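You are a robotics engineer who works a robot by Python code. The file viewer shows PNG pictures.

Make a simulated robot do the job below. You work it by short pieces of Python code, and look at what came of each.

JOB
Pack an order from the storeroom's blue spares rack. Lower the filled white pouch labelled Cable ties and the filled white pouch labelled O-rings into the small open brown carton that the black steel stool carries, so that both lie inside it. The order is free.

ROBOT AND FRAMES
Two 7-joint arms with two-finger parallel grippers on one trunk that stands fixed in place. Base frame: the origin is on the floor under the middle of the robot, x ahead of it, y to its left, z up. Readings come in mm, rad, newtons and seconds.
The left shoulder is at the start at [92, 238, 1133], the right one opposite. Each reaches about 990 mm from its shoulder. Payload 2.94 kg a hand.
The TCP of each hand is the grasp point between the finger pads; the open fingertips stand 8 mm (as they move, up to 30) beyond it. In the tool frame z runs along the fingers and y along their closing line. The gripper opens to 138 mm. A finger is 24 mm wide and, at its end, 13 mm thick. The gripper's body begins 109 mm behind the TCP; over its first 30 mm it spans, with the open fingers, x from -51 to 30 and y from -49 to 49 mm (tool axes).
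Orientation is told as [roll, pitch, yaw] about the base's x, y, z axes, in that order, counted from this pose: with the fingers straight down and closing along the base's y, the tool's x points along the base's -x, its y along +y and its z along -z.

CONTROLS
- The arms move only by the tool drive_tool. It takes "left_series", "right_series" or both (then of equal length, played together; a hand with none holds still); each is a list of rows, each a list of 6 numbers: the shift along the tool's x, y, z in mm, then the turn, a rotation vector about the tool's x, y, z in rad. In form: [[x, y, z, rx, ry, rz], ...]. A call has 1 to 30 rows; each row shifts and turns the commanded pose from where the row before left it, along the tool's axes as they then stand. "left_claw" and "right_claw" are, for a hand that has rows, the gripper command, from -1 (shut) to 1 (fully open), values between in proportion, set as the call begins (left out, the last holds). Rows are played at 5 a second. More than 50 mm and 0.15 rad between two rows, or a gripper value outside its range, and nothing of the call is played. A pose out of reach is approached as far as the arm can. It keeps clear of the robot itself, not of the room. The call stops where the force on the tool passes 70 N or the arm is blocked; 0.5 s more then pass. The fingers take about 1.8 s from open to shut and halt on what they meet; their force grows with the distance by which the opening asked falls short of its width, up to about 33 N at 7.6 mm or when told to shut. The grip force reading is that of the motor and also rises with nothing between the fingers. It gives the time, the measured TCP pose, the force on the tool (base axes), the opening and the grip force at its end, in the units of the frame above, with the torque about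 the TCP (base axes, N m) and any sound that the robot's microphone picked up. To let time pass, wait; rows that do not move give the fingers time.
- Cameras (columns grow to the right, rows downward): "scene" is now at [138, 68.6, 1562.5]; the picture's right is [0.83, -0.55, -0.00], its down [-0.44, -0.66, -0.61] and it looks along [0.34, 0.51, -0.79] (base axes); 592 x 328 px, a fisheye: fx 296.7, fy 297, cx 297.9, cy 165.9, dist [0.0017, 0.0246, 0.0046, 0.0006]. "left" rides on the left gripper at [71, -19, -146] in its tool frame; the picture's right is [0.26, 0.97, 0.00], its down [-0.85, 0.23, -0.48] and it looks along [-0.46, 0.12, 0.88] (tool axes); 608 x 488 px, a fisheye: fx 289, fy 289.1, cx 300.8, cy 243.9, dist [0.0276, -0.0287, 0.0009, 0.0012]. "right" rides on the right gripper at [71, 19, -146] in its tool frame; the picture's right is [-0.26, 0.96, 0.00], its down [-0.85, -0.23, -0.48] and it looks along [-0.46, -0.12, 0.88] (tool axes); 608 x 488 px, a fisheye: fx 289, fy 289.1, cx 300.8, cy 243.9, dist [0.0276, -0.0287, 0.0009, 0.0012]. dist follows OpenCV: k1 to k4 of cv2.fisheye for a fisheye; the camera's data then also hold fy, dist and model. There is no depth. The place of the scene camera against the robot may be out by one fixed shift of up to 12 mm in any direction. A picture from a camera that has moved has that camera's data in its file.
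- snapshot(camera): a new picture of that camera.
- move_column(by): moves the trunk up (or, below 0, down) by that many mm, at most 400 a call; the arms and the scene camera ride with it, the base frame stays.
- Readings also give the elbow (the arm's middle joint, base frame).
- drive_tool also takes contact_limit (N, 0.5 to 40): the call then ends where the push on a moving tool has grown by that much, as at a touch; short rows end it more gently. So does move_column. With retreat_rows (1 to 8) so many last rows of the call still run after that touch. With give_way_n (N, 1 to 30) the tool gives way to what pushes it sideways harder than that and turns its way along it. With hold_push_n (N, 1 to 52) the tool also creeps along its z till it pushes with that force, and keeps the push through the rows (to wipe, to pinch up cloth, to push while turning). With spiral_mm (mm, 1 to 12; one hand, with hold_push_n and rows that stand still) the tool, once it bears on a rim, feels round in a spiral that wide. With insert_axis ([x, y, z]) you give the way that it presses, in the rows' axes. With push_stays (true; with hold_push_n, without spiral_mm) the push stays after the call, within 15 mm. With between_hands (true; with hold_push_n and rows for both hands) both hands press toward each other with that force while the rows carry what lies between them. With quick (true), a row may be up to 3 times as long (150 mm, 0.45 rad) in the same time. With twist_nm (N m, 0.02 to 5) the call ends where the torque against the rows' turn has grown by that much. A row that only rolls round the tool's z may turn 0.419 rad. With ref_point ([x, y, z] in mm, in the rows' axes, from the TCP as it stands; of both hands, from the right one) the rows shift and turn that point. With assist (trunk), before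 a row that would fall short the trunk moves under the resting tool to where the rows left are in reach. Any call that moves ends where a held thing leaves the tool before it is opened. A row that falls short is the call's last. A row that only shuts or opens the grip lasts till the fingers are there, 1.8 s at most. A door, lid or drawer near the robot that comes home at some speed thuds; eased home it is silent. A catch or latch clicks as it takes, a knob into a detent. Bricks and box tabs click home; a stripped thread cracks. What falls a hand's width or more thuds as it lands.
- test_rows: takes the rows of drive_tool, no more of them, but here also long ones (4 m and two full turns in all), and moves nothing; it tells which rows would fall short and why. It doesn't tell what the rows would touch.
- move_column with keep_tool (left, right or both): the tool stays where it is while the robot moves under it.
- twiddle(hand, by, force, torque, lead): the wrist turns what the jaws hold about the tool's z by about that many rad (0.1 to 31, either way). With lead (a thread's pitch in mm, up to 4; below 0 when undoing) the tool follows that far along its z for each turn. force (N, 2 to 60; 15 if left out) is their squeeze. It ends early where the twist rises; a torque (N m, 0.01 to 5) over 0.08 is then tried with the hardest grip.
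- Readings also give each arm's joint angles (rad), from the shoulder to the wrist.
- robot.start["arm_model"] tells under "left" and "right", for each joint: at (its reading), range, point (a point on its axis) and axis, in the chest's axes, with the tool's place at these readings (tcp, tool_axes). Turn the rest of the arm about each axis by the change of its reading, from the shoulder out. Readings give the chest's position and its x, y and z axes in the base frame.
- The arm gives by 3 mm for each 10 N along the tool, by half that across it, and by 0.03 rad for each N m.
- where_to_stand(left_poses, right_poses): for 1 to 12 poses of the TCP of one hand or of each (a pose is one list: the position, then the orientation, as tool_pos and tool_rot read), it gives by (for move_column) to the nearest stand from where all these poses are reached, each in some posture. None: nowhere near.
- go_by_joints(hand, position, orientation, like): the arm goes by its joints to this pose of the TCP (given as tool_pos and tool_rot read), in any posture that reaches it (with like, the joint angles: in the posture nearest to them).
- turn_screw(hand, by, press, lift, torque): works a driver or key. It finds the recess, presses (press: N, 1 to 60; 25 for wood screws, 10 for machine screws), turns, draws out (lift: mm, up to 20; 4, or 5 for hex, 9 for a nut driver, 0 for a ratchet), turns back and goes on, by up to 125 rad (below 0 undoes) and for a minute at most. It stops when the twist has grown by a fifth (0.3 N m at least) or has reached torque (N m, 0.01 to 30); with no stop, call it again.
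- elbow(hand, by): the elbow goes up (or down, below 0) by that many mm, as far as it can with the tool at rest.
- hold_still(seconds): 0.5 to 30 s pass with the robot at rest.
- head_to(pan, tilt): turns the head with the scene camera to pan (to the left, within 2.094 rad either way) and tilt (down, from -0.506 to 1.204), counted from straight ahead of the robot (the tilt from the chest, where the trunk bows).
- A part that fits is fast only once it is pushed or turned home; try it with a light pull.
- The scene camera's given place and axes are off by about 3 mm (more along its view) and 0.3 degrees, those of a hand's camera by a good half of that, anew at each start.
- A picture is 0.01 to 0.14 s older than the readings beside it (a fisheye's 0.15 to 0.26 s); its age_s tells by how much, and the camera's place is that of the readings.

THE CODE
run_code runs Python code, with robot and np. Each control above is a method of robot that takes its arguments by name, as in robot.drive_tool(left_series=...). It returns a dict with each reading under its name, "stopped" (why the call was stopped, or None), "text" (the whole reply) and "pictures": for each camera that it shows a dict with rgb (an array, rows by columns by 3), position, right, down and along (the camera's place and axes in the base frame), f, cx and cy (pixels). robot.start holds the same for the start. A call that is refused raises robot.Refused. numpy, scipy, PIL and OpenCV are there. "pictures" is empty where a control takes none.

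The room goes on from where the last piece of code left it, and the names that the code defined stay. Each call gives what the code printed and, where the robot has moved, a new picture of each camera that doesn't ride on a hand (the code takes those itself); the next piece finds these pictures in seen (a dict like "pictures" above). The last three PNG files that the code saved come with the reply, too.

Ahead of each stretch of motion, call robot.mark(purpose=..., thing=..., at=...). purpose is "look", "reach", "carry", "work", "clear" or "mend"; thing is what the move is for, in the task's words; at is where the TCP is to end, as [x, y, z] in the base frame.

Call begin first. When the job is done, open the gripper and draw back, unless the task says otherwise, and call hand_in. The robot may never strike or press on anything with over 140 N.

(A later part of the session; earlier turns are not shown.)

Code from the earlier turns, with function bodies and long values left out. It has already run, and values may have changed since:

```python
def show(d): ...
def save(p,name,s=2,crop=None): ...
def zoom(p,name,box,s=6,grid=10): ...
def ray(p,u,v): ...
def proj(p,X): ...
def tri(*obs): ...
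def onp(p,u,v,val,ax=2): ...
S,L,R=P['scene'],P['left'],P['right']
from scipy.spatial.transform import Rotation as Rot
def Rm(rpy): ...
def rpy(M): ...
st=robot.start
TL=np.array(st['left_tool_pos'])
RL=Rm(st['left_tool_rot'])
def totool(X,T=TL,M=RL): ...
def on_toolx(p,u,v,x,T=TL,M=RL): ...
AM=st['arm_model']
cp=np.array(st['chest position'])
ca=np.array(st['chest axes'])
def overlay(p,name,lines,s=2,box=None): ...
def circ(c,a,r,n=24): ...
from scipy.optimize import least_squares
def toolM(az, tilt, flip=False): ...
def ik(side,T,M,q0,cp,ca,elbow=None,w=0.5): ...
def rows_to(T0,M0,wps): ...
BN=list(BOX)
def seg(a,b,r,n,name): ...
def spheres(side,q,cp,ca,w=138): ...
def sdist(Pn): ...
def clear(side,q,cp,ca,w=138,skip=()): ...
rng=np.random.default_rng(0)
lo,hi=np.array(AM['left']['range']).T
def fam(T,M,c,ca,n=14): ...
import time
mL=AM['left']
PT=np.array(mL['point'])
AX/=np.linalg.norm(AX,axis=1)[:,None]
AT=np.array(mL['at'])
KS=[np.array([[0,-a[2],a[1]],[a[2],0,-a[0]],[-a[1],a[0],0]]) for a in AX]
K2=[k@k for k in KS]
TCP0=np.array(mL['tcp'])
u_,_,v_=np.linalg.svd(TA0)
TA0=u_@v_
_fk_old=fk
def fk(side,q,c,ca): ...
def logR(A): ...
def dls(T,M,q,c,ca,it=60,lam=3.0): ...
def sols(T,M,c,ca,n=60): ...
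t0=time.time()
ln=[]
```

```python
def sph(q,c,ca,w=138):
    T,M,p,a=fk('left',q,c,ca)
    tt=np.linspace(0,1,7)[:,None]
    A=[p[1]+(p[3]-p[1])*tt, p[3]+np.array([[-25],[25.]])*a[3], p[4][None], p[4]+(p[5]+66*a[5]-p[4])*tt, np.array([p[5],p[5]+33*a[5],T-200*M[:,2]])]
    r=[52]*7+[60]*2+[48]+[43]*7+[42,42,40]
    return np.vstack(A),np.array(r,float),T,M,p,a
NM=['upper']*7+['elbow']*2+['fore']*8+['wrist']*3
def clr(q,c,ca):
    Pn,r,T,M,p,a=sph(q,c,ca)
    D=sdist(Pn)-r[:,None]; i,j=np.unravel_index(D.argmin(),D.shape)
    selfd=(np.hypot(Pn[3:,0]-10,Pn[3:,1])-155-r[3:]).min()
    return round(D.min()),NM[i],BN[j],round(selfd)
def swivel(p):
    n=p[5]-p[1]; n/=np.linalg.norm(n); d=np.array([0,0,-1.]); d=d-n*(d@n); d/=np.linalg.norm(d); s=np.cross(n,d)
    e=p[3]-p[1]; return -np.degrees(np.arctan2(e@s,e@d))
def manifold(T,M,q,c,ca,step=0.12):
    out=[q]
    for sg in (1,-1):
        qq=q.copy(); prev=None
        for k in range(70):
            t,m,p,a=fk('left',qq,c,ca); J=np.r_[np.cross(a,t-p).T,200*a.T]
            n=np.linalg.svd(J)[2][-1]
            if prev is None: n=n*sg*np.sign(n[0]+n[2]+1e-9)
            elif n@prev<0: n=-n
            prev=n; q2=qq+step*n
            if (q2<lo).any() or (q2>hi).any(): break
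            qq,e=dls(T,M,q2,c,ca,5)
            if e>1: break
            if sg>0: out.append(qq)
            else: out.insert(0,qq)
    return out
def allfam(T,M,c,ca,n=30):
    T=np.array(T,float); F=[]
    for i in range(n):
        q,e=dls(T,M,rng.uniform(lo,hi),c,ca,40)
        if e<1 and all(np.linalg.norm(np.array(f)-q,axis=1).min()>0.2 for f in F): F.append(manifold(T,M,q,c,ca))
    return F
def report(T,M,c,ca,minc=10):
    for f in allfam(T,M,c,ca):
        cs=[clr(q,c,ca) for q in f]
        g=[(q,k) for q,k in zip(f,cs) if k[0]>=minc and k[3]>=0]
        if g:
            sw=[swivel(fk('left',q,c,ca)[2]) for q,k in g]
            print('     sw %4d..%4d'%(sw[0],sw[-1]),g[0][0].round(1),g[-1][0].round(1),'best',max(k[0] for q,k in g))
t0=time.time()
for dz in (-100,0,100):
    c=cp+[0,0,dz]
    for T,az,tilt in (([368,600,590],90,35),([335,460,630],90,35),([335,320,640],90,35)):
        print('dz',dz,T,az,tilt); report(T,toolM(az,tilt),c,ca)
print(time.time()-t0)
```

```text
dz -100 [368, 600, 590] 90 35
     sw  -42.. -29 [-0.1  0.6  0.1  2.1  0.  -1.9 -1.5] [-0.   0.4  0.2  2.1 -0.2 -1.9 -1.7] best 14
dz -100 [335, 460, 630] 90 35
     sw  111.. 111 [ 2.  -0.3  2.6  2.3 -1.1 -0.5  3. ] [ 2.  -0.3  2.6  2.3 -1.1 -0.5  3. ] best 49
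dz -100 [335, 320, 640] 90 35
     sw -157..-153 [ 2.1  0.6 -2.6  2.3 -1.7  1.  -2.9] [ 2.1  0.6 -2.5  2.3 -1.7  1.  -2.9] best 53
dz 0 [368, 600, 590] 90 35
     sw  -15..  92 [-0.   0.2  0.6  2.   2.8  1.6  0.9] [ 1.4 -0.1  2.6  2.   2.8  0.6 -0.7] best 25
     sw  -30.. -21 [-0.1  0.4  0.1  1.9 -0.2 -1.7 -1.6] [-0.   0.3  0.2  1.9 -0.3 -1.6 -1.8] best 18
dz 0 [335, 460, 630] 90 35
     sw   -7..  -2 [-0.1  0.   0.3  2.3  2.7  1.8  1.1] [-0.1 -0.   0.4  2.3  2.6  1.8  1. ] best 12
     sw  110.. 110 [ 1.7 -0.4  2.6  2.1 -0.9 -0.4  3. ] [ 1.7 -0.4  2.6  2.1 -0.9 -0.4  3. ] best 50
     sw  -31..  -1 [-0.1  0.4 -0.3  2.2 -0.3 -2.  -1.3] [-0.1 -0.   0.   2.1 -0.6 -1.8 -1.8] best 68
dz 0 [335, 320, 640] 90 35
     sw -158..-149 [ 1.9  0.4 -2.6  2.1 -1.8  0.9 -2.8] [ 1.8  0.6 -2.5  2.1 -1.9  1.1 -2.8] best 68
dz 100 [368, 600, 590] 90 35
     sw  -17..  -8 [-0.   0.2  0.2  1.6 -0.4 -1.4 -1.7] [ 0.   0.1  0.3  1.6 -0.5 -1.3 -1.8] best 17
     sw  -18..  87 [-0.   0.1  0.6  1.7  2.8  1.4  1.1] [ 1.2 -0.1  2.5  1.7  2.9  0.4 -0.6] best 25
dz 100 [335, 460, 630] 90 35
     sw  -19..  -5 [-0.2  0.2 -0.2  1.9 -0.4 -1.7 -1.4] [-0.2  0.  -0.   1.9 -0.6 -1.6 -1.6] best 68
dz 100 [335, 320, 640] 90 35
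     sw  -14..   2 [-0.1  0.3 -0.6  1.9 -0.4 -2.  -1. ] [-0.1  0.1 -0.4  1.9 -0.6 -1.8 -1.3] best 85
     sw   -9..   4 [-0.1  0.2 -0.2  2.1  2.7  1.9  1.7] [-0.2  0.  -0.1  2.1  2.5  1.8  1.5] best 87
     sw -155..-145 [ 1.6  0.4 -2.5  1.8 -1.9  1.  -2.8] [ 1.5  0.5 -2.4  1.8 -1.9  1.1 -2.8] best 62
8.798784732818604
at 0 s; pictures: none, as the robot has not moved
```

```python
qn=np.array([-0.1,0.1,0.0,2.0,-0.5,-1.6,-1.6])
def rep1(T,M,c,ca,q0=qn,verbose=False):
    q,e=dls(np.array(T,float),M,q0,c,ca)
    if e>1: print('     none',e.round(1),q.round(2)); return
    f=manifold(np.array(T,float),M,q,c,ca,0.2)
    print('     '+' '.join('%d:%d%s/%d'%(swivel(fk('left',q,c,ca)[2]),k[0],k[1][0]+k[2][0],k[3]) for q in f for k in [clr(q,c,ca)]))
    print('      ',f[0].round(1),q.round(1),f[-1].round(1))
for dz in (0,80):
    c=cp+[0,0,dz]
    for T,az,tilt in (([368,590,590],90,45),([368,590,590],90,38),([340,470,630],90,45),([335,330,640],90,45),([335,330,640],60,45),([400,300,720],30,35),([587,176,760],-25,20),([587,176,600],-25,15)):
        print('dz',dz,T,az,tilt); rep1(T,toolM(az,tilt),c,ca)
```

```text
dz 0 [368, 590, 590] 90 45
     -149:-55fs/234 -143:-61fs/236 -138:-54fs/237 -134:-47fs/237 -129:-51fs/237 -125:-59fs/237 -120:-54fs/236 -116:-55fs/234 -111:-66fs/232 -106:-66eg/229 -101:-82eg/225 -95:-76eg/220 -89:-74es/214 -82:-75es/205 -75:-69us/195 -67:-51us/184 -60:-60us/171 -52:-41us/156 -45:-21us/141 -37:3us/125 -29:25wp/108 -21:25wp/91 -14:23wp/70 -6:20wp/38 1:18wp/11 8:14fp/-9 15:10fp/-20 22:6fp/-23 28:2fp/-17 35:-1fp/-16
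       [ 1.4  1.2 -2.5  2.   0.6 -1.2  0.1] [-0.1  0.2  0.1  1.8 -0.5 -1.6 -1.6] [ 0.4 -0.4  1.   1.8 -1.  -1.  -2.3]
dz 0 [368, 590, 590] 90 38
     -151:-54fs/235 -146:-48fs/237 -141:-45fs/238 -137:-51fs/239 -133:-58fs/239 -129:-58fs/239 -125:-52fs/239 -121:-48fs/238 -117:-57fs/236 -113:-56fs/235 -108:-58fs/232 -103:-66eg/228 -97:-78eg/224 -90:-81eg/217 -83:-68us/209 -76:-69es/199 -68:-59us/187 -60:-58us/173 -52:-45us/159 -45:-24us/143 -37:0us/127 -29:24us/110 -21:21wp/94 -14:14fp/76 -6:8fp/47 1:2fp/23 8:-4fp/6 15:-9fp/-3 22:-14fp/-3 28:-19fp/3 35:-23fp/7 41:-27fp/16
       [ 1.4  1.3 -2.5  2.1  0.6 -1.1  0.1] [-0.   0.3  0.1  1.9 -0.4 -1.6 -1.7] [ 0.6 -0.4  1.2  1.8 -0.9 -1.1 -2.5]
dz 0 [340, 470, 630] 90 45
     -28:19us/113 -21:43us/96 -14:68us/77 -7:83wp/40 0:83wp/1 7:83wp/-38 14:83wp/-73 22:83wp/-103
       [-0.1  0.4 -0.3  2.1 -0.5 -2.  -1.3] [-0.1  0.1 -0.1  2.  -0.7 -1.8 -1.6] [-0.  -0.3  0.2  2.  -1.  -1.4 -1.9]
dz 0 [335, 330, 640] 90 45
     13:132us/-38 20:145us/-75 28:158us/-112
       [-0.1 -0.1 -0.4  2.  -1.  -1.9 -1.5] [-0.1 -0.1 -0.4  2.  -1.  -1.9 -1.5] [-0.2 -0.3 -0.2  2.  -1.2 -1.7 -1.7]
dz 0 [335, 330, 640] 60 45
     -28:-16us/44 -21:3us/46 -14:24us/43 -7:47us/36 0:72us/23 7:99us/5 15:122us/-18 23:144us/-48 31:159us/-80 39:161us/-110
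       [-0.1  0.6 -0.9  2.3 -0.6 -2.  -1.3] [-0.4  0.1 -0.5  2.2 -0.9 -1.6 -1.8] [-0.5 -0.4 -0.3  2.2 -1.1 -1.2 -2.1]
dz 0 [400, 300, 720] 30 35
     -13:56us/79 -5:85us/54 2:111us/9 10:128ws/-36 18:128ws/-82 26:128ws/-126
       [-0.1  0.3 -0.5  2.5 -0.4 -1.8 -2.3] [-0.1  0.3 -0.5  2.5 -0.4 -1.8 -2.3] [-0.2 -0.4 -0.2  2.5 -0.6 -1.5 -2.9]
dz 0 [587, 176, 760] -25 20
     -140:-74es/193 -135:-69us/200 -130:-76es/207 -125:-56es/213 -119:-35es/218 -114:-27fp/223 -109:-23fp/226 -104:-18fp/228 -99:-14fp/230 -94:-9fp/230 -88:-4fp/229 -83:1fp/226 -76:-26es/222 -70:-59es/215 -62:-65es/207 -55:-74es/196 -47:-57us/182 -39:-26us/167 -31:7us/151 -24:38us/134
       [ 2.1  1.  -2.5  2.2  0.7 -0.4 -1.5] [ 0.5  0.4 -0.3  2.1  0.5 -2.  -2.8] [ 0.5  0.4 -0.3  2.1  0.5 -2.  -2.8]
dz 0 [587, 176, 600] -25 15
     -143:-44ep/195 -138:-59ep/199 -133:-51ep/204 -128:-57ep/209 -122:-52ep/213 -116:-41ep/216 -110:-33fp/217 -103:-33fp/218 -97:-33fs/217 -91:-39fs/215 -84:-59es/211 -77:-70es/205 -70:-74es/198 -63:-66us/188 -55:-43us/177 -47:-19us/163 -39:9us/148 -30:30us/132 -22:53us/115
       [ 1.8  0.7 -2.5  1.9  0.6 -0.4 -1.3] [ 0.4  0.4 -0.5  1.8  0.4 -1.6 -2.9] [ 0.4  0.3 -0.4  1.8  0.4 -1.6 -3. ]
dz 80 [368, 590, 590] 90 45
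     -157:-44fs/225 -150:-50fs/228 -144:-57fs/229 -138:-59fs/230 -132:-51fs/230 -127:-46fs/229 -121:-55fs/227 -116:-58fs/225 -110:-51fs/221 -104:-64fs/217 -98:-60eg/212 -91:-53eg/205 -84:-54eg/197 -77:-72es/187 -69:-69us/176 -61:-70es/163 -54:-57us/149 -46:-42us/135 -38:-17es/119 -30:1es/103 -22:25wp/87 -14:25wp/64 -6:25wp/35 1:23wp/11 8:21wp/-7 15:18wp/-18 22:16wp/-20 29:13fp/-15 35:10fp/-14 41:7fp/-8
       [ 1.2  1.  -2.5  1.8  0.6 -1.1  0.2] [-0.1  0.2  0.   1.6 -0.6 -1.4 -1.5] [ 0.5 -0.4  1.2  1.5 -1.1 -0.8 -2.1]
dz 80 [368, 590, 590] 90 38
     -155:-59fs/231 -148:-54fs/232 -143:-48fs/233 -137:-45fs/234 -132:-52fs/233 -127:-59fs/232 -122:-56fs/231 -117:-48fs/228 -111:-54fs/225 -106:-57fs/221 -99:-58fs/216 -93:-62eg/210 -86:-57eg/201 -78:-60es/192 -70:-74es/180 -63:-76es/167 -54:-58es/153 -46:-48us/138 -38:-21us/122 -30:-4es/106 -22:22es/90 -14:21wp/70 -6:16fp/42 0:10fp/19 8:5fp/3 15:0fp/-5 22:-5fp/-5 29:-10fp/1 35:-14fp/3 41:-18fp/11 47:-22fp/23 53:-25fp/34 59:-29fp/42 66:-32fp/51 72:-35fp/60 78:-37fp/71 85:-39fp/83 92:-41fp/94
       [ 1.2  1.2 -2.5  1.8  0.6 -1.   0.1] [-0.1  0.2  0.1  1.6 -0.4 -1.4 -1.6] [ 1.3 -0.2  2.3  1.6 -1.1 -0.4 -3. ]
dz 80 [340, 470, 630] 90 45
     -143:-25ep/209 -136:-22fs/205 -129:-33fs/202 -123:-41fs/199 -117:-44fs/196 -112:-46fs/194 -106:-49fs/191 -100:-60fs/189 -95:-57fs/187 -89:-62fs/185 -83:-50eg/184 -76:-55es/183 -70:-73es/182 -63:-69es/177 -57:-69es/165 -50:-55us/153 -43:-48us/138 -35:-23us/123 -28:-7es/107 -21:17es/89 -13:47es/67 -6:79es/30 1:83wp/-7 9:83wp/-44 16:83wp/-77 23:83wp/-104
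       [ 1.3  0.9 -2.5  2.1  0.7 -1.4  0.4] [-0.2  0.1 -0.1  1.8 -0.7 -1.6 -1.5] [-0.1 -0.4  0.3  1.8 -1.  -1.3 -1.8]
dz 80 [335, 330, 640] 90 45
     -5:62es/54 1:88es/28 8:116es/-6 16:120us/-41 23:120us/-77 31:120us/-112
       [-0.1  0.2 -0.6  1.8 -0.7 -2.  -1.1] [-0.2 -0.1 -0.3  1.8 -1.  -1.7 -1.4] [-0.2 -0.3 -0.2  1.8 -1.1 -1.5 -1.5]
dz 80 [335, 330, 640] 60 45
     -122:-32ep/91 -115:-28ep/87 -108:-18ep/82 -101:-16fs/77 -94:-28fs/73 -88:-36fs/68 -82:-42fs/64 -76:-43fs/60 -70:-56es/56 -65:-69es/52 -59:-74es/49 -53:-74es/47 -47:-61es/45 -41:-53us/44 -34:-60us/43 -27:-41us/43 -20:-20es/44 -13:-9es/40 -6:13es/33 1:42es/20 9:76es/3 17:113es/-17 25:120us/-45 33:120us/-76 41:120us/-106
       [ 1.3  0.6 -2.5  2.2  0.6 -1.7  0.4] [-0.4  0.1 -0.5  2.  -0.9 -1.4 -1.6] [-0.5 -0.4 -0.2  1.9 -1.1 -1.  -1.9]
dz 80 [400, 300, 720] 30 35
     -127:-29ep/149 -121:0ep/147 -115:30fs/141 -109:19fs/136 -104:9fs/131 -98:0fs/126 -93:-8fs/122 -88:-14fs/118 -83:-33eg/113 -77:-53eg/109 -72:-51eg/105 -65:-62fs/102 -59:-67es/99 -52:-70us/96 -45:-66es/95 -37:-56us/94 -29:-34us/93 -22:-15es/85 -14:13es/72 -5:50es/52 2:90es/20 10:120us/-19 18:120us/-63 26:120us/-106
       [ 1.4  1.  -2.5  2.4  0.1 -1.5 -0.3] [-0.2  0.3 -0.5  2.3 -0.4 -1.5 -2.2] [-0.3 -0.3 -0.2  2.3 -0.6 -1.3 -2.8]
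dz 80 [587, 176, 760] -25 20
     -140:-57es/199 -136:-71es/204 -131:-68es/209 -126:-77es/214 -121:-60es/219 -115:-40es/222 -110:-31fp/225 -105:-23fp/226 -99:-15fp/226 -93:-7fp/225 -88:1fp/223 -81:10fp/219 -75:12es/213 -68:-18es/206 -61:-48es/196 -53:-76es/183 -45:-69es/169 -37:-61es/153 -29:-34es/136 -21:3es/118
       [ 1.9  0.9 -2.5  2.   0.5 -0.4 -1.3] [ 0.5  0.4 -0.4  2.   0.5 -1.7 -2.8] [ 0.4  0.3 -0.4  2.   0.4 -1.8 -2.9]
dz 80 [587, 176, 600] -25 15
     -146:-19ep/188 -142:-31ep/192 -138:-45ep/195 -133:-54ep/199 -128:-45up/202 -122:-53ep/205 -115:-43ep/207 -109:-29ep/208 -102:-20fp/208 -96:-13fp/206 -89:-21fs/202 -82:-23es/197 -74:-48es/191 -67:-71es/182 -59:-69us/172 -50:-72es/159 -42:-50es/145 -34:-21es/130 -25:9es/114
       [ 1.6  0.6 -2.6  1.6  0.3 -0.3 -1.1] [ 0.4  0.4 -0.6  1.7  0.4 -1.4 -2.9] [ 0.4  0.3 -0.5  1.6  0.3 -1.4 -3. ]
at 0 s; pictures: none, as the robot has not moved
```

```python
qn=np.array([-0.1,0.1,0.0,2.0,-0.5,-1.6,1.5])
def win(T,M,c,ca,q0=qn):
    q,e=dls(np.array(T,float),M,q0,c,ca)
    if e>1: return 'none %s %s'%(e.round(1),q.round(2))
    f=manifold(np.array(T,float),M,q,c,ca,0.06)
    g=[(swivel(fk('left',q,c,ca)[2]),q,k) for q in f for k in [clr(q,c,ca)] if k[0]>=15 and k[3]>=0]
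    g=[x for x in g if -60<x[0]<70]
    if not g: return 'no window'
    m=g[len(g)//2]
    return 'sw %4d..%4d'%(g[0][0],g[-1][0])+' mid %s %s'%(m[1].round(2),m[2])
path=(([368,590,590],90,42),([368,590,590],85,38),([335,490,620],85,42),([310,400,630],75,42),([310,340,640],60,42),([350,290,660],35,42),([450,230,705],0,42),([587,176,720],-25,35),([587,176,600],-25,22))
for dz in (0,50,100):
    c=cp+[0,0,dz]
    for T,az,tilt in path:
        print('dz',dz,T,az,tilt,win(T,toolM(az,tilt,True),c,ca))
```

```text
dz 0 [368, 590, 590] 90 42 sw  -32..  -4 mid [-0.05  0.2   0.14  1.83 -0.5  -1.58  1.44] (22, 'wrist', 'post', 85)
dz 0 [368, 590, 590] 85 38 sw  -33..  -2 mid [-0.05  0.17  0.21  1.88 -0.43 -1.53  1.28] (28, 'fore', 'post', 79)
dz 0 [335, 490, 620] 85 42 sw  -30..  -3 mid [-0.19  0.19 -0.12  2.08 -0.59 -1.73  1.51] (68, 'upper', 'shelf928', 76)
dz 0 [310, 400, 630] 75 42 sw  -24..   4 mid [-0.3   0.2  -0.4   2.21 -0.72 -1.75  1.54] (71, 'upper', 'shelf928', 63)
dz 0 [310, 340, 640] 60 42 sw  -14..   7 mid [-0.36  0.27 -0.6   2.27 -0.78 -1.69  1.49] (58, 'upper', 'shelf928', 28)
dz 0 [350, 290, 660] 35 42 sw  -13..   7 mid [-0.39  0.28 -0.64  2.36 -0.74 -1.46  1.14] (57, 'upper', 'shelf928', 18)
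dz 0 [450, 230, 705] 0 42 sw  -22..   4 mid [-0.2   0.18 -0.44  2.45 -0.26 -1.39  0.39] (76, 'upper', 'shelf928', 61)
dz 0 [587, 176, 720] -25 35 sw  -28..  10 mid [ 0.29  0.15 -0.21  2.17  0.23 -1.64 -0.01] (86, 'upper', 'shelf928', 84)
dz 0 [587, 176, 600] -25 22 sw  -33..  13 mid [ 0.31  0.13 -0.27  1.85  0.19 -1.57 -0.03] (91, 'upper', 'shelf928', 81)
dz 50 [368, 590, 590] 90 42 sw  -28..   4 mid [-0.02  0.1   0.22  1.68 -0.59 -1.41  1.44] (22, 'wrist', 'post', 58)
dz 50 [368, 590, 590] 85 38 sw  -29..   3 mid [-0.04  0.1   0.25  1.74 -0.5  -1.38  1.3 ] (29, 'fore', 'post', 56)
dz 50 [335, 490, 620] 85 42 sw  -28..  -2 mid [-0.2   0.14 -0.1   1.94 -0.62 -1.59  1.56] (71, 'elbow', 'shelf928', 61)
dz 50 [310, 400, 630] 75 42 sw  -19..   5 mid [-0.33  0.15 -0.37  2.06 -0.74 -1.6   1.6 ] (66, 'elbow', 'shelf928', 54)
dz 50 [310, 340, 640] 60 42 sw   -7..   8 mid [-0.41  0.19 -0.54  2.13 -0.82 -1.51  1.52] (54, 'elbow', 'shelf928', 18)
dz 50 [350, 290, 660] 35 42 sw   -4..   7 mid [-0.44  0.21 -0.57  2.21 -0.77 -1.27  1.17] (47, 'elbow', 'shelf928', 11)
dz 50 [450, 230, 705] 0 42 sw  -19..   5 mid [-0.26  0.18 -0.44  2.33 -0.27 -1.21  0.4 ] (67, 'elbow', 'shelf928', 55)
dz 50 [587, 176, 720] -25 35 sw  -23..   8 mid [ 0.22  0.11 -0.22  2.08  0.19 -1.51 -0.07] (88, 'upper', 'shelf928', 67)
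dz 50 [587, 176, 600] -25 22 sw  -28..  12 mid [ 0.28  0.12 -0.27  1.74  0.17 -1.44 -0.06] (90, 'upper', 'shelf928', 74)
dz 100 [368, 590, 590] 90 42 sw  -19..   6 mid [ 0.02  0.02  0.31  1.51 -0.68 -1.24  1.45] (22, 'wrist', 'post', 33)
dz 100 [368, 590, 590] 85 38 sw  -20..   5 mid [ 0.01  0.01  0.35  1.58 -0.58 -1.21  1.29] (29, 'fore', 'post', 30)
dz 100 [335, 490, 620] 85 42 sw  -19..  -2 mid [-0.19  0.07 -0.05  1.79 -0.68 -1.43  1.59] (65, 'elbow', 'shelf928', 34)
dz 100 [310, 400, 630] 75 42 sw  -10..   6 mid [-0.34  0.08 -0.31  1.91 -0.79 -1.44  1.64] (66, 'elbow', 'shelf928', 37)
dz 100 [310, 340, 640] 60 42 sw    0..   9 mid [-0.41  0.15 -0.5   1.98 -0.84 -1.38  1.59] (45, 'elbow', 'shelf928', 13)
dz 100 [350, 290, 660] 35 42 sw    0..   8 mid [-0.46  0.17 -0.53  2.06 -0.8  -1.13  1.23] (40, 'elbow', 'shelf928', 7)
dz 100 [450, 230, 705] 0 42 sw  -11..   5 mid [-0.31  0.09 -0.39  2.19 -0.28 -1.05  0.33] (64, 'elbow', 'shelf928', 34)
dz 100 [587, 176, 720] -25 35 sw  -16..   5 mid [ 0.17  0.08 -0.21  1.97  0.17 -1.37 -0.14] (73, 'elbow', 'shelf928', 49)
dz 100 [587, 176, 600] -25 22 sw  -20..  10 mid [ 0.26  0.07 -0.24  1.6   0.14 -1.31 -0.12] (77, 'elbow', 'shelf928', 57)
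at 0 s; pictures: none, as the robot has not moved
```

```python
def handsph(T,M,w=138):
    pts=[];r=[]
    for x in (-41,20):
        for y in (-40,0,40):
            for z in (-119,-145,-172): pts.append([x,y,z]); r.append(13)
    pts.append([75,-19,-155]); r.append(27)
    for g in (-1,1):
        for z in (-73,-34,-2): pts.append([0,g*(w/2+7),z]); r.append(14)
    return T+np.array(pts)@M.T,np.array(r,float)
def clrh(T,M,w=138):
    Pn,r=handsph(T,M,w); D=sdist(Pn)-r[:,None]; i,j=np.unravel_index(D.argmin(),D.shape)
    return round(D.min()),int(i),BN[j],round((np.hypot(Pn[:,0]-10,Pn[:,1])-155-r).min())
def rightsph(qr,c=cp,ca=ca):
    s=spheres('right',qr,c,ca); return np.array([x[0] for x in s]),np.array([x[1] for x in s],float)
def checkj(qs,c=cp,qr=None,n=16):
    Pr,rr=rightsph(qr if qr is not None else st['right_joint angles'],c)
    for qa,qb in zip(qs[:-1],qs[1:]):
        Ta=fk('left',qa,c,ca)[0]; Tb=fk('left',qb,c,ca)[0]; u=(Tb-Ta)/np.linalg.norm(Tb-Ta)
        for s in np.linspace(0,1,n):
            q=qa+(qb-qa)*s; Pn,r,T,M,p,a=sph(q,c,ca); Ph,rh=handsph(T,M)
            Pa=np.vstack([Pn,Ph]); ra=np.r_[r,rh]
            dr=(np.linalg.norm(Pa[:,None]-Pr[None],axis=2)-ra[:,None]-rr[None]).min()
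            d=T-Ta; dev=np.linalg.norm(d-u*np.clip(d@u,0,np.linalg.norm(Tb-Ta)))
            print('%.2f'%s,T.round(),'dev %3d'%dev,'elb',p[3].round(),'z',M[:,2].round(2),clr(q,c,ca),clrh(T,M),'right %d'%dr)
qs=np.array(st['left_joint angles'])
qp,e=dls(np.array([315,385,635.]),toolM(75,42,True),np.array([-0.3,0.2,-0.4,2.21,-0.72,-1.75,1.54]),cp,ca)
print(qp,e)
checkj([qs,qp])
```

```text
[-0.281  0.176 -0.427  2.203 -0.746 -1.782  1.538] 0.0002261508017677158
0.00 [ 292.  318. 1171.] dev   0 elb [ 370.   21. 1262.] z [ 0. -0. -1.] (69, 'fore', 'post', 49) (2, 22, 'shelf1280', 181) right 15
0.07 [ 309.  347. 1152.] dev  30 elb [ 401.   42. 1217.] z [ 0.    0.11 -0.99] (55, 'fore', 'post', 69) (-2, 22, 'shelf1280', 190) right 26
0.13 [ 323.  377. 1135.] dev  61 elb [ 424.   65. 1167.] z [-0.01  0.23 -0.97] (46, 'fore', 'post', 86) (-6, 6, 'shelf1280', 205) right 27
0.20 [ 334.  407. 1121.] dev  91 elb [ 438.   88. 1113.] z [-0.03  0.37 -0.93] (40, 'wrist', 'shelf1280', 98) (-20, 6, 'shelf1280', 225) right 28
0.27 [ 345.  435. 1109.] dev 119 elb [ 442.  113. 1057.] z [-0.05  0.5  -0.87] (34, 'wrist', 'shelf1280', 107) (-16, 7, 'shelf1280', 249) right 53
0.33 [ 357.  460. 1099.] dev 145 elb [ 436.  137. 1001.] z [-0.07  0.62 -0.78] (33, 'wrist', 'shelf1280', 112) (-17, 7, 'shelf1280', 274) right 93
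0.40 [ 371.  481. 1088.] dev 168 elb [420. 162. 946.] z [-0.08  0.72 -0.69] (36, 'wrist', 'shelf1280', 113) (-23, 20, 'post', 299) right 118
0.47 [ 388.  496. 1073.] dev 187 elb [393. 186. 894.] z [-0.07  0.81 -0.59] (39, 'wrist', 'post', 110) (-25, 19, 'post', 321) right 130
0.53 [ 407.  504. 1052.] dev 202 elb [357. 208. 846.] z [-0.03  0.87 -0.5 ] (38, 'wrist', 'post', 105) (-25, 0, 'post', 332) right 129
0.60 [ 426.  507. 1022.] dev 210 elb [312. 229. 805.] z [ 0.03  0.9  -0.43] (41, 'wrist', 'post', 97) (-19, 0, 'post', 338) right 141
0.67 [442. 503. 979.] dev 212 elb [260. 248. 771.] z [ 0.1   0.91 -0.39] (47, 'wrist', 'post', 89) (-28, 19, 'post2', 339) right 172
0.73 [450. 492. 924.] dev 204 elb [201. 265. 746.] z [ 0.17  0.9  -0.4 ] (56, 'wrist', 'post', 81) (-24, 19, 'post2', 333) right 214
0.80 [446. 475. 858.] dev 182 elb [138. 278. 731.] z [ 0.22  0.87 -0.44] (70, 'wrist', 'post', 67) (-30, 20, 'post2', 316) right 257
0.87 [424. 452. 784.] dev 142 elb [ 72. 289. 727.] z [ 0.25  0.81 -0.52] (81, 'wrist', 'shelf928', 55) (-15, 21, 'post2', 287) right 308
0.93 [381. 422. 707.] dev  82 elb [  5. 296. 734.] z [ 0.24  0.74 -0.63] (82, 'upper', 'shelf928', 57) (-6, 21, 'post', 243) right 362
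1.00 [315. 385. 635.] dev   0 elb [-61. 300. 752.] z [ 0.17  0.65 -0.74] (77, 'upper', 'shelf928', 54) (38, 24, 'pulleys', 179) right 385
at 0 s; pictures: none, as the robot has not moved
```

```python
Pr,rr=rightsph(st['right_joint angles'])
def pen(q,c=cp,mr=55,w=138,right=True):
    Pn,r,T,M,p,a=sph(q,c,ca); Ph,rh=handsph(T,M,w)
    Pa=np.vstack([Pn,Ph]); ra=np.r_[r,rh]
    room=(sdist(Pa).min(1)-ra)
    selfd=(np.hypot(Pa[3:,0]-10,Pa[3:,1])-155-ra[3:]).min()
    dr=(np.linalg.norm(Pa[:,None]-Pr[None],axis=2)-ra[:,None]-rr[None]).min() if right else 999
    return room.min(),selfd,dr,T,M
N=14
def cost(x):
    Q=np.vstack([qs,x.reshape(-1,7),qp]); res=[]
    Ts=[]
    for k,q in enumerate(Q):
        room,selfd,dr,T,M=pen(q); Ts.append(np.r_[T,100*M[:,2]])
        res+=[max(0,55-room),max(0,25-selfd),max(0,35-dr)]
    Ts=np.array(Ts)
    res=np.r_[res,12*np.diff(Q,axis=0).ravel(),30*np.diff(Q,2,axis=0).ravel(),0.15*np.diff(Ts,axis=0).ravel(),0.2*np.diff(Ts,2,axis=0).ravel()]
    return res
Q0=np.array([qs+(qp-qs)*s for s in np.linspace(0,1,N+2)[1:-1]])
# seed: tool kept down and out of the rack
Qi=[]
for s,q in zip(np.linspace(0,1,N+2)[1:-1],Q0):
    Tt=TL+(np.array([315,385,635.])-TL)*s+np.array([120,-80,0])*np.sin(np.pi*s)
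    Qi.append(dls(Tt,toolM(75*s,10+32*s,True),q,cp,ca)[0])
x0=np.clip(np.array(Qi),lo+0.06,hi-0.06).ravel()
t0=time.time()
sol=least_squares(cost,x0,bounds=(np.tile(lo+0.05,N),np.tile(hi-0.05,N)),max_nfev=40)
print(time.time()-t0,sol.cost)
Q=np.vstack([qs,sol.x.reshape(-1,7),qp])
for q in Q:
    room,selfd,dr,T,M=pen(q); print(q.round(2),T.round(),M[:,2].round(2),'yaw %d'%np.degrees(rpy(M)[2]),'sw %d'%swivel(fk('left',q,cp,ca)[2]),round(room),round(selfd),round(dr))
```

```text
63.149914264678955 2983.2382313920825
[ 2.27 -0.22  1.33  2.13 -2.3  -2.01 -1.69] [ 292.  318. 1171.] [ 0. -0. -1.] yaw 0 sw 77 2 49 15
[ 2.09 -0.31  1.25  2.3  -2.17 -1.95 -1.73] [ 295.  320. 1105.] [ 0.04  0.08 -1.  ] yaw 0 sw 69 49 53 33
[ 1.96 -0.35  1.23  2.39 -2.03 -1.93 -1.73] [ 304.  328. 1060.] [ 0.09  0.12 -0.99] yaw 0 sw 66 51 56 53
[ 1.84 -0.35  1.24  2.41 -1.88 -1.9  -1.63] [ 320.  353. 1022.] [ 0.09  0.17 -0.98] yaw 5 sw 66 48 64 51
[ 1.72 -0.35  1.18  2.4  -1.74 -1.87 -1.37] [ 346.  382. 1008.] [ 0.14  0.27 -0.95] yaw 16 sw 62 47 68 62
[ 1.55 -0.35  1.    2.36 -1.62 -1.9  -1.  ] [ 376.  402. 1013.] [ 0.19  0.39 -0.9 ] yaw 31 sw 53 44 71 84
[ 1.29 -0.34  0.61  2.31 -1.56 -1.96 -0.55] [ 413.  395. 1042.] [ 0.24  0.57 -0.79] yaw 42 sw 34 44 67 80
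[ 0.95 -0.34  0.18  2.29 -1.51 -1.94  0.11] [ 440.  364. 1037.] [ 0.29  0.73 -0.61] yaw 67 sw 17 52 49 46
[ 0.66 -0.24 -0.14  2.27 -1.47 -1.95  0.74] [ 446.  343. 1004.] [ 0.33  0.82 -0.48] yaw 105 sw 7 60 43 90
[ 0.43 -0.11 -0.35  2.28 -1.4  -1.96  1.18] [441. 332. 956.] [ 0.37  0.84 -0.4 ] yaw 123 sw 0 54 26 169
[ 0.26  0.   -0.47  2.3  -1.3  -1.96  1.42] [431. 335. 902.] [ 0.4   0.82 -0.4 ] yaw 123 sw -2 56 25 224
[ 0.11  0.05 -0.51  2.31 -1.19 -1.94  1.51] [414. 340. 846.] [ 0.4   0.78 -0.47] yaw 114 sw -1 62 25 265
[-0.01  0.08 -0.51  2.32 -1.07 -1.91  1.53] [392. 346. 791.] [ 0.38  0.74 -0.56] yaw 101 sw 0 63 29 302
[-0.13  0.11 -0.5   2.31 -0.96 -1.87  1.51] [368. 353. 737.] [ 0.33  0.7  -0.64] yaw 88 sw 0 59 38 339
[-0.22  0.15 -0.48  2.27 -0.85 -1.83  1.51] [341. 364. 685.] [ 0.26  0.67 -0.7 ] yaw 78 sw -1 54 44 378
[-0.28  0.18 -0.43  2.2  -0.75 -1.78  1.54] [315. 385. 635.] [ 0.17  0.65 -0.74] yaw 75 sw -5 38 54 385
at 0 s; pictures: none, as the robot has not moved
```

```python
def segres(qa,qb,n,mr,first=False,right=True,c=cp):
    res=[];Ts=[]
    for s in np.linspace(0,1,n+1):
        room,selfd,dr,T,M=pen(qa+(qb-qa)*s,c,right=right); Ts.append(T)
        k=min(1,s*4) if first else 1
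        res+=[max(0,mr*k-room),max(0,25-selfd),max(0,45*k-dr)]
    Ts=np.array(Ts); u=Ts[-1]-Ts[0]; Ln=np.linalg.norm(u); u/=Ln
    d=Ts-Ts[0]; dev=np.linalg.norm(d-np.outer(np.clip(d@u,0,Ln),u),axis=1)
    res+=[max(0,dev.max()-150),max(0,min(Ts[0,2],Ts[-1,2])-Ts[:,2].min()-25),0.04*np.linalg.norm(np.diff(Ts,axis=0),axis=1).sum()]
    return res
def cost1(x,right=True):
    return np.r_[segres(qs,x,10,70,True,right),segres(x,qp,10,60,False,right),6*(x-qs),6*(qp-x)]
best=[]
t0=time.time()
for i in range(10):
    x0=np.clip(qs+(qp-qs)*rng.uniform(0.25,0.7)+rng.normal(0,0.6,7),lo+0.08,hi-0.08)
    s=least_squares(cost1,x0,bounds=(lo+0.06,hi-0.06),max_nfev=40)
    best.append((s.cost,s.x)); T,M,p,a=fk('left',s.x,cp,ca)
    print(round(s.cost),s.x.round(2),T.round(),M[:,2].round(2),p[3].round())
print(time.time()-t0)
best.sort(key=lambda b:b[0]); checkj([qs,best[0][1],qp],n=11)
```

```text
2187 [ 0.73 -0.16 -0.68  2.4  -2.36 -1.95  1.67] [ 239.  258. 1112.] [ 0.06  1.   -0.03] [281. 137. 803.]
76874 [ 0.94  0.11  1.23  2.35 -0.99 -1.87  0.55] [251. 630. 889.] [-0.01  0.56 -0.83] [364. 271. 852.]
20947 [ 1.37  0.35 -0.33  0.85 -2.3  -1.91 -0.38] [ 606.  195. 1324.] [-0.53  0.4   0.75] [ 458.  264. 1021.]
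11289 [-0.23  0.04 -0.26  2.45 -2.76 -1.94 -2.9 ] [  81.  274. 1051.] [-0.66  0.51  0.56] [-38. 254. 741.]
2213 [ 0.78 -0.21 -0.59  2.45 -2.11 -1.95  1.5 ] [ 292.  282. 1112.] [ 0.28  0.95 -0.14] [291. 119. 816.]
30585 [-0.59 -0.06  0.12  2.14 -1.33 -0.93 -0.37] [254. 572. 741.] [ 0.31  0.93 -0.19] [-154.  217.  799.]
42317 [ 0.47 -0.27  0.25  2.13 -0.89 -1.93 -0.93] [473. 396. 783.] [ 0.17  0.49 -0.85] [207. 143. 764.]
2235 [ 0.58 -0.12 -0.7   2.45 -2.16 -1.95  1.66] [ 274.  285. 1086.] [ 0.2   0.98 -0.04] [242. 164. 773.]
2187 [ 0.73 -0.16 -0.68  2.4  -2.36 -1.95  1.67] [ 239.  258. 1112.] [ 0.06  1.   -0.03] [281. 137. 803.]
40432 [-0.52 -0.11  0.32  2.31 -0.   -0.3  -1.99] [370. 541. 757.] [ 0.86  0.47 -0.19] [-134.  208.  786.]
53.49642062187195
0.00 [ 292.  318. 1171.] dev   0 elb [ 370.   21. 1262.] z [ 0. -0. -1.] (69, 'fore', 'post', 49) (2, 22, 'shelf1280', 181) right 15
0.10 [ 280.  329. 1172.] dev  16 elb [ 394.   33. 1221.] z [-0.02  0.14 -0.99] (86, 'fore', 'post', 64) (9, 22, 'shelf1280', 153) right 19
0.20 [ 270.  335. 1173.] dev  27 elb [ 412.   45. 1175.] z [-0.06  0.29 -0.96] (109, 'fore', 'post', 75) (31, 23, 'shelf1280', 142) right 32
0.30 [ 262.  335. 1174.] dev  34 elb [ 423.   57. 1127.] z [-0.1   0.44 -0.89] (138, 'fore', 'post', 83) (63, 23, 'shelf1280', 147) right 31
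0.40 [ 256.  330. 1174.] dev  36 elb [ 426.   69. 1077.] z [-0.15  0.58 -0.8 ] (156, 'upper', 'shelf1280', 88) (89, 20, 'shelf1280', 145) right 31
0.50 [ 253.  321. 1171.] dev  34 elb [ 422.   82. 1026.] z [-0.18  0.71 -0.69] (158, 'upper', 'shelf1280', 90) (73, 21, 'shelf1280', 131) right 50
0.60 [ 251.  310. 1165.] dev  29 elb [409.  94. 976.] z [-0.19  0.81 -0.55] (159, 'upper', 'shelf1280', 88) (66, 21, 'shelf1280', 106) right 42
0.70 [ 250.  298. 1156.] dev  23 elb [389. 106. 927.] z [-0.17  0.9  -0.41] (160, 'upper', 'shelf1280', 83) (75, 21, 'shelf1280', 83) right 40
0.80 [ 248.  284. 1144.] dev  15 elb [360. 117. 881.] z [-0.13  0.96 -0.26] (161, 'upper', 'shelf1280', 75) (96, 21, 'shelf1280', 65) right 76
0.90 [ 245.  271. 1129.] dev   7 elb [324. 128. 839.] z [-0.05  0.99 -0.13] (162, 'upper', 'shelf1280', 50) (123, 21, 'shelf1280', 50) right 132
1.00 [ 239.  258. 1112.] dev   0 elb [281. 137. 803.] z [ 0.06  1.   -0.03] (161, 'upper', 'shelf928', 17) (148, 21, 'shelf1280', 27) right 168
0.00 [ 239.  258. 1112.] dev   0 elb [281. 137. 803.] z [ 0.06  1.   -0.03] (161, 'upper', 'shelf928', 17) (148, 21, 'shelf1280', 27) right 168
0.10 [ 280.  272. 1102.] dev  39 elb [257. 157. 782.] z [0.14 0.99 0.  ] (152, 'upper', 'shelf928', 38) (142, 21, 'shelf1280', 62) right 162
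0.20 [ 320.  285. 1080.] dev  75 elb [228. 176. 764.] z [0.22 0.98 0.  ] (143, 'upper', 'shelf928', 41) (132, 24, 'shelf928', 90) right 161
0.30 [ 355.  298. 1048.] dev 106 elb [198. 195. 749.] z [ 0.3   0.95 -0.03] (136, 'upper', 'shelf928', 31) (104, 24, 'shelf928', 117) right 180
0.40 [ 385.  312. 1005.] dev 128 elb [164. 213. 737.] z [ 0.36  0.93 -0.09] (127, 'upper', 'shelf928', 23) (77, 24, 'shelf928', 144) right 197
0.50 [405. 326. 952.] dev 140 elb [129. 230. 729.] z [ 0.4   0.9  -0.18] (118, 'upper', 'shelf928', 19) (59, 24, 'shelf928', 168) right 233
0.60 [415. 340. 892.] dev 139 elb [ 92. 246. 725.] z [ 0.42  0.86 -0.29] (110, 'upper', 'shelf928', 21) (58, 24, 'shelf928', 189) right 261
0.70 [411. 353. 828.] dev 125 elb [ 54. 262. 726.] z [ 0.4   0.82 -0.41] (103, 'upper', 'shelf928', 27) (53, 21, 'post2', 200) right 296
0.80 [393. 366. 761.] dev  97 elb [ 15. 275. 730.] z [ 0.36  0.77 -0.53] (96, 'upper', 'shelf928', 38) (46, 21, 'post', 200) right 332
0.90 [361. 376. 696.] dev  55 elb [-23. 288. 739.] z [ 0.28  0.71 -0.64] (87, 'upper', 'shelf928', 49) (36, 21, 'post', 195) right 373
1.00 [315. 385. 635.] dev   0 elb [-61. 300. 752.] z [ 0.17  0.65 -0.74] (77, 'upper', 'shelf928', 54) (38, 24, 'pulleys', 179) right 385
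at 0 s; pictures: none, as the robot has not moved
```

```python
qp,e=dls(np.array([300,375,645.]),toolM(75,44,True),qp,cp,ca); print(qp,clr(qp,cp,ca),swivel(fk('left',qp,cp,ca)[2]))
via=best[0][1]
N=12
def cost(x):
    Q=np.vstack([qs,x.reshape(-1,7),qp]); res=[]; Ts=[]
    for k,q in enumerate(Q):
        room,selfd,dr,T,M=pen(q); Ts.append(np.r_[T,120*M[:,2],60*M[:,0]])
        res+=[max(0,min(75,45*k)-room),max(0,35-selfd),max(0,45-dr)]
    Ts=np.array(Ts)
    return np.r_[res,8*np.diff(Q,axis=0).ravel(),25*np.diff(Q,2,axis=0).ravel(),0.12*np.diff(Ts,axis=0).ravel(),0.3*np.diff(Ts,2,axis=0).ravel()]
ss=np.linspace(0,2,N+2)[1:-1]
x0=np.array([qs+(via-qs)*s if s<1 else via+(qp-via)*(s-1) for s in ss])
lo2=lo+0.08;hi2=hi-0.08
sol=least_squares(cost,np.clip(x0,lo2+.01,hi2-.01).ravel(),bounds=(np.tile(lo2,N),np.tile(hi2,N)),max_nfev=35)
Q=np.vstack([qs,sol.x.reshape(-1,7),qp])
for q in Q:
    room,selfd,dr,T,M=pen(q); print(q.round(2),T.round(),M[:,2].round(2),M[:,0].round(2),'sw %d'%swivel(fk('left',q,cp,ca)[2]),round(room),round(selfd),round(dr))
wps=[fk('left',q,cp,ca)[:2] for q in Q[1:]]
r=robot.test_rows(left_series=rows_to(TL,RL,wps)); print(r)
```

```text
[-0.315  0.171 -0.481  2.224 -0.822 -1.796  1.556] (79, 'upper', 'shelf928', 38) -2.1813689256134072
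[ 2.27 -0.22  1.33  2.13 -2.3  -2.01 -1.69] [ 292.  318. 1171.] [ 0. -0. -1.] [-1. -0. -0.] sw 77 2 49 15
[ 1.9  -0.31  0.87  2.27 -2.27 -1.93 -1.13] [ 269.  334. 1153.] [-0.01  0.39 -0.92] [-0.75 -0.61 -0.25] sw 39 38 63 43
[ 1.61 -0.31  0.54  2.35 -2.21 -1.92 -0.72] [ 266.  342. 1138.] [-0.02  0.61 -0.79] [-0.39 -0.73 -0.56] sw 16 74 72 62
[ 1.34 -0.3   0.26  2.39 -2.15 -1.93 -0.35] [ 276.  344. 1126.] [-0.02  0.77 -0.64] [-0.12 -0.63 -0.77] sw 4 94 70 81
[ 1.07 -0.3   0.01  2.4  -2.07 -1.93  0.01] [ 294.  340. 1111.] [ 0.02  0.88 -0.48] [ 0.08 -0.48 -0.88] sw -1 79 60 78
[ 0.82 -0.25 -0.22  2.4  -1.99 -1.93  0.35] [ 317.  332. 1091.] [ 0.1   0.94 -0.32] [ 0.22 -0.34 -0.91] sw -3 75 50 103
[ 0.59 -0.16 -0.41  2.38 -1.9  -1.93  0.66] [ 340.  324. 1065.] [ 0.19  0.96 -0.19] [ 0.32 -0.24 -0.92] sw -5 82 45 145
[ 0.41 -0.05 -0.56  2.34 -1.81 -1.93  0.94] [ 362.  313. 1031.] [ 0.29  0.95 -0.08] [ 0.37 -0.19 -0.91] sw -6 94 34 191
[ 0.27  0.04 -0.67  2.3  -1.72 -1.92  1.19] [377. 302. 984.] [ 0.38  0.92 -0.06] [ 0.38 -0.21 -0.9 ] sw -6 74 34 217
[ 0.13  0.09 -0.72  2.28 -1.61 -1.92  1.37] [382. 299. 926.] [ 0.44  0.89 -0.13] [ 0.33 -0.29 -0.9 ] sw -3 72 34 260
[ 0.01  0.15 -0.73  2.28 -1.43 -1.93  1.48] [376. 313. 860.] [ 0.46  0.85 -0.26] [ 0.21 -0.38 -0.9 ] sw -2 78 35 302
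[-0.1   0.21 -0.7   2.28 -1.23 -1.93  1.54] [360. 333. 789.] [ 0.42  0.81 -0.42] [ 0.04 -0.48 -0.88] sw -2 75 34 349
[-0.21  0.21 -0.62  2.27 -1.02 -1.88  1.56] [334. 352. 717.] [ 0.32  0.75 -0.58] [-0.11 -0.58 -0.8 ] sw -1 72 33 383
[-0.32  0.17 -0.48  2.22 -0.82 -1.8   1.56] [300. 375. 645.] [ 0.18  0.67 -0.72] [-0.19 -0.69 -0.69] sw -2 52 38 385
{'stopped': None, 'text': 'every row is in reach', 'every row is in reach': '', 'pictures': {}}
at 0 s; pictures: scene
```

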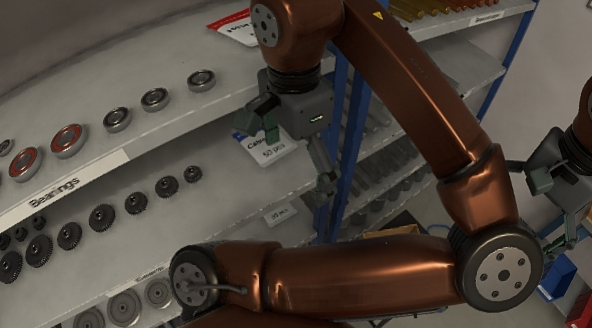

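```python
from scipy.interpolate import CubicSpline, PchipInterpolator
from scipy.spatial.transform import RotationSpline
def resample(T0,M0,wps,dmax=42,amax=0.135,ease=True):
    Ts=np.array([T0]+[np.array(w[0],float) for w in wps]); Rs=Rot.from_matrix([M0]+[w[1] for w in wps])
    d=np.hypot(np.linalg.norm(np.diff(Ts,axis=0),axis=1)/dmax,(Rs[:-1].inv()*Rs[1:]).magnitude()/amax)
    u=np.r_[0,np.cumsum(d)]
    cs=CubicSpline(u,Ts,bc_type='natural') if len(u)>2 else (lambda t:Ts[0]+np.outer(np.atleast_1d(t)/u[-1],Ts[1]-Ts[0]))
    rs=RotationSpline(u,Rs)
    uu=np.linspace(0,u[-1],600); Tt=cs(uu); Rr=rs(uu)
    dd=np.maximum(np.linalg.norm(np.diff(Tt,axis=0),axis=1)/dmax,(Rr[:-1].inv()*Rr[1:]).magnitude()/amax)
    s=np.r_[0,np.cumsum(dd)]
    if ease:
        n=int(np.ceil(s[-1]+1)); wgt=np.ones(n); 
        if n>2: wgt[0]=0.55; wgt[-1]=0.45
        tt=np.cumsum(wgt)/wgt.sum()*s[-1]
    else:
        n=int(np.ceil(s[-1])); tt=np.linspace(0,s[-1],n+1)[1:]
    ui=np.interp(tt,s,uu)
    return [(a,b) for a,b in zip(cs(ui),rs(ui).as_matrix())]
def sim(q,poses,c,ca,w=138,right=False,verbose=True):
    out=[]
    for T,M in poses:
        q,e=dls(T,M,q,c,ca); out.append(q)
        if verbose: print(T.round(),q.round(2),'e%.0f'%e,'sw %d'%swivel(fk('left',q,c,ca)[2]),clr(q,c,ca),clrh(T,M,w))
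    return out
W=[(T+np.array([0,dy,0]),M) for (T,M),dy in zip(wps,[-22,-25,-22,-15,-8,-3,0,0,0,0,0,0,0])]
p1=resample(TL,RL,W[:7]); print(len(p1))
qq=sim(qs,p1,cp,ca)
p2=resample(*W[6],W[7:]); print(len(p2))
qq2=sim(qq[-1],p2,cp,ca)
print(robot.test_rows(left_series=rows_to(TL,RL,p1))['text'])
full=W+[(np.array([335,490,620.]),toolM(85,42,True)),(np.array([368,590,590.]),toolM(88,40,True)),(np.array([335,490,620.]),toolM(85,42,True)),(np.array([310,340,640.]),toolM(60,42,True)),(np.array([350,290,660.]),toolM(35,42,True)),(np.array([450,230,705.]),toolM(0,42,True)),(np.array([587,176,720.]),toolM(-25,35,True)),(np.array([587,176,600.]),toolM(-25,22,True))]
print(robot.test_rows(left_series=rows_to(TL,RL,full))['text'])
```

```text
20
[ 290.  316. 1170.] [ 2.25 -0.24  1.29  2.14 -2.3  -2.   -1.63] e0 sw 74 (80, 'fore', 'post', 48) (7, 22, 'shelf1280', 170)
[ 286.  315. 1167.] [ 2.21 -0.28  1.23  2.17 -2.29 -1.98 -1.53] e0 sw 68 (97, 'fore', 'post', 46) (14, 22, 'shelf1280', 153)
[ 282.  314. 1164.] [ 2.17 -0.31  1.16  2.2  -2.3  -1.97 -1.43] e0 sw 62 (114, 'wrist', 'shelf1280', 44) (23, 22, 'shelf1280', 138)
[ 278.  313. 1161.] [ 2.12 -0.35  1.1   2.23 -2.3  -1.95 -1.32] e0 sw 56 (123, 'wrist', 'shelf1280', 42) (33, 22, 'shelf1280', 126)
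[ 274.  312. 1158.] [ 2.06 -0.39  1.03  2.25 -2.3  -1.93 -1.2 ] e0 sw 49 (132, 'wrist', 'shelf1280', 41) (43, 23, 'shelf1280', 117)
[ 271.  312. 1155.] [ 1.98 -0.4   0.94  2.27 -2.3  -1.93 -1.11] e0 sw 42 (141, 'wrist', 'shelf1280', 43) (51, 23, 'shelf1280', 110)
[ 268.  313. 1151.] [ 1.89 -0.4   0.83  2.28 -2.3  -1.94 -1.02] e0 sw 34 (149, 'wrist', 'shelf1280', 48) (59, 23, 'shelf1280', 107)
[ 266.  314. 1148.] [ 1.81 -0.4   0.73  2.3  -2.29 -1.93 -0.92] e0 sw 28 (155, 'upper', 'shelf1280', 51) (69, 23, 'shelf1280', 106)
[ 265.  315. 1144.] [ 1.73 -0.4   0.64  2.32 -2.28 -1.93 -0.81] e0 sw 22 (156, 'upper', 'shelf1280', 54) (79, 23, 'shelf1280', 107)
[ 265.  317. 1140.] [ 1.64 -0.4   0.55  2.34 -2.27 -1.93 -0.7 ] e0 sw 17 (156, 'upper', 'shelf1280', 55) (89, 23, 'shelf1280', 111)
[ 267.  318. 1136.] [ 1.55 -0.4   0.45  2.35 -2.25 -1.93 -0.58] e0 sw 12 (157, 'upper', 'shelf1280', 56) (101, 23, 'shelf1280', 117)
[ 270.  320. 1132.] [ 1.45 -0.4   0.35  2.36 -2.23 -1.93 -0.44] e0 sw 8 (158, 'upper', 'shelf1280', 55) (112, 24, 'shelf1280', 123)
[ 275.  322. 1127.] [ 1.34 -0.38  0.24  2.37 -2.2  -1.93 -0.31] e0 sw 4 (159, 'upper', 'shelf1280', 55) (111, 21, 'post', 121)
[ 282.  323. 1121.] [ 1.22 -0.36  0.12  2.38 -2.17 -1.94 -0.16] e0 sw 1 (159, 'upper', 'shelf1280', 56) (101, 21, 'post', 121)
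[ 292.  325. 1113.] [ 1.1  -0.32 -0.    2.38 -2.12 -1.95 -0.01] e0 sw -2 (160, 'upper', 'shelf1280', 57) (92, 21, 'post', 123)
[ 304.  325. 1103.] [ 0.97 -0.26 -0.13  2.38 -2.06 -1.98  0.15] e0 sw -5 (161, 'upper', 'shelf1280', 59) (85, 21, 'post', 127)
[ 318.  324. 1090.] [ 0.83 -0.19 -0.27  2.38 -1.99 -2.01  0.33] e0 sw -8 (162, 'upper', 'shelf1280', 62) (82, 21, 'post', 132)
[ 334.  322. 1073.] [ 0.68 -0.13 -0.39  2.38 -1.92 -2.    0.55] e0 sw -9 (152, 'upper', 'shelf928', 60) (83, 21, 'post', 132)
[ 353.  317. 1046.] [ 0.53 -0.03 -0.53  2.36 -1.83 -2.01  0.8 ] e0 sw -11 (133, 'upper', 'shelf928', 63) (92, 21, 'post', 133)
[ 362.  313. 1031.] [ 0.46  0.02 -0.58  2.34 -1.79 -2.    0.92] e0 sw -11 (122, 'upper', 'shelf928', 62) (94, 24, 'shelf928', 134)
11
[ 370.  308. 1010.] [ 0.39  0.06 -0.64  2.33 -1.75 -2.01  1.04] e0 sw -11 (114, 'upper', 'shelf928', 60) (83, 24, 'shelf928', 134)
[379. 300. 971.] [ 0.28  0.11 -0.72  2.3  -1.67 -2.    1.23] e0 sw -10 (101, 'upper', 'shelf928', 60) (72, 24, 'shelf928', 133)
[382. 299. 929.] [ 0.19  0.14 -0.75  2.28 -1.58 -2.    1.36] e0 sw -8 (95, 'upper', 'shelf928', 60) (72, 24, 'shelf928', 135)
[380. 305. 889.] [ 0.11  0.17 -0.76  2.28 -1.49 -2.    1.45] e0 sw -6 (87, 'upper', 'shelf928', 49) (72, 24, 'shelf928', 140)
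[374. 316. 849.] [ 0.03  0.2  -0.75  2.28 -1.38 -1.98  1.51] e0 sw -5 (79, 'upper', 'shelf928', 43) (82, 24, 'shelf928', 142)
[366. 327. 810.] [-0.04  0.23 -0.73  2.29 -1.27 -1.97  1.54] e0 sw -4 (72, 'upper', 'shelf928', 39) (93, 21, 'post', 145)
[355. 338. 771.] [-0.11  0.24 -0.7   2.29 -1.16 -1.95  1.56] e0 sw -3 (67, 'upper', 'shelf928', 37) (83, 21, 'post', 147)
[341. 347. 734.] [-0.17  0.25 -0.66  2.28 -1.05 -1.93  1.58] e0 sw -3 (64, 'upper', 'shelf928', 37) (75, 21, 'post', 151)
[325. 358. 697.] [-0.22  0.25 -0.62  2.27 -0.93 -1.9   1.6 ] e0 sw -4 (62, 'upper', 'shelf928', 40) (69, 21, 'post', 156)
[308. 370. 661.] [-0.27  0.25 -0.56  2.25 -0.82 -1.87  1.62] e0 sw -6 (61, 'upper', 'shelf928', 46) (65, 24, 'pulleys', 158)
[300. 375. 645.] [-0.29  0.25 -0.53  2.23 -0.77 -1.86  1.62] e0 sw -7 (61, 'upper', 'shelf928', 50) (52, 24, 'pulleys', 160)
every row is in reach
every row is in reach
at 0 s; pictures: scene
```

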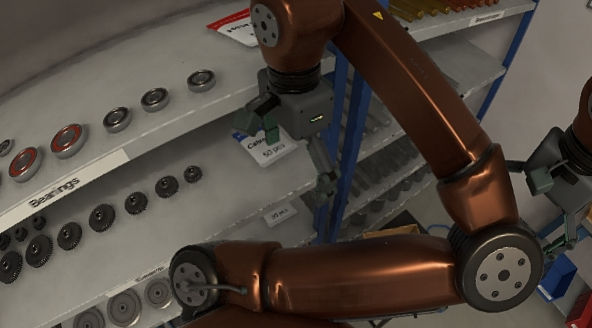

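```python
LOG=[]
def state(r):
    global cur,T_,M_,q_,c_,ca_
    cur=r; T_=np.array(r['left_tool_pos']); M_=Rm(r['left_tool_rot']); q_=np.array(r['left_joint angles'])
    if 'chest position' in r: c_=np.array(r['chest position']); ca_=np.array(r['chest axes'])
    LOG.append({k:v for k,v in r.items() if k!='pictures'})
    print('stopped',r['stopped'],'t',r['time'],'T',T_,'rot',r['left_tool_rot'],'F',r['left_force'],'Mo',r['left_moment'],'w',r['left_grip_width'],r['left_gripper_force'])
    print('q',q_,'elbow',r['left_elbow'],'chest',c_,ca_[0],'sw %d'%swivel(fk('left',q_,c_,ca_)[2]),clr(q_,c_,ca_),'fk',fk('left',q_,c_,ca_)[0].round(1))
    ex={k:v for k,v in r.items() if not k.startswith(('left_','right_','chest')) and k not in('pictures','text','stopped','time')}
    print(ex)
CT_,CM_=TL.copy(),RL.copy()   # commanded pose
def drive(poses,**kw):
    global CT_,CM_
    r=robot.drive_tool(left_series=rows_to(CT_,CM_,poses),**kw); state(r)
    CT_,CM_=np.array(poses[-1][0],float),poses[-1][1]
    print('cmd err',(T_-CT_).round(1),logR(M_@CM_.T).round(3))
    return r
def snap(c): return robot.snapshot(camera=c)['pictures'][c]
robot.mark(purpose='reach',thing='white pouch labelled O-rings',at=[368,590,590])
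r=drive(p1)
L1=snap('left'); R1=snap('right'); save(L1,'a.png',2); save(R1,'b.png',2)
```

```text
stopped None t 5.3 T [ 360.4  313.8 1031.4] rot [-1.367, -1.142, 2.667] F [-0.3, 0.1, 0.6] Mo [-0.03, 0.04, 0.02] w 138.1 0.0
q [ 0.353 -0.133 -0.527  2.344 -1.838 -1.82   0.972] elbow [169.8, 173.6, 747.4] chest [  51.2    0.5 1103.5] [ 0.99   0.    -0.143] sw 0 (142, 'upper', 'shelf928', -4) fk [ 360.5  314.3 1031.7]
{"left joints allow a turn about the tool's z of": [0.0, -2.094], 'trunk travel left (down, up)': [-275.0, 459.0], 'head pan, tilt': [0.986, 0.909]}
cmd err [-1.7  0.5  0.5] [0.002 0.005 0.003]
at 5 s; pictures: scene, a.png, b.png
```

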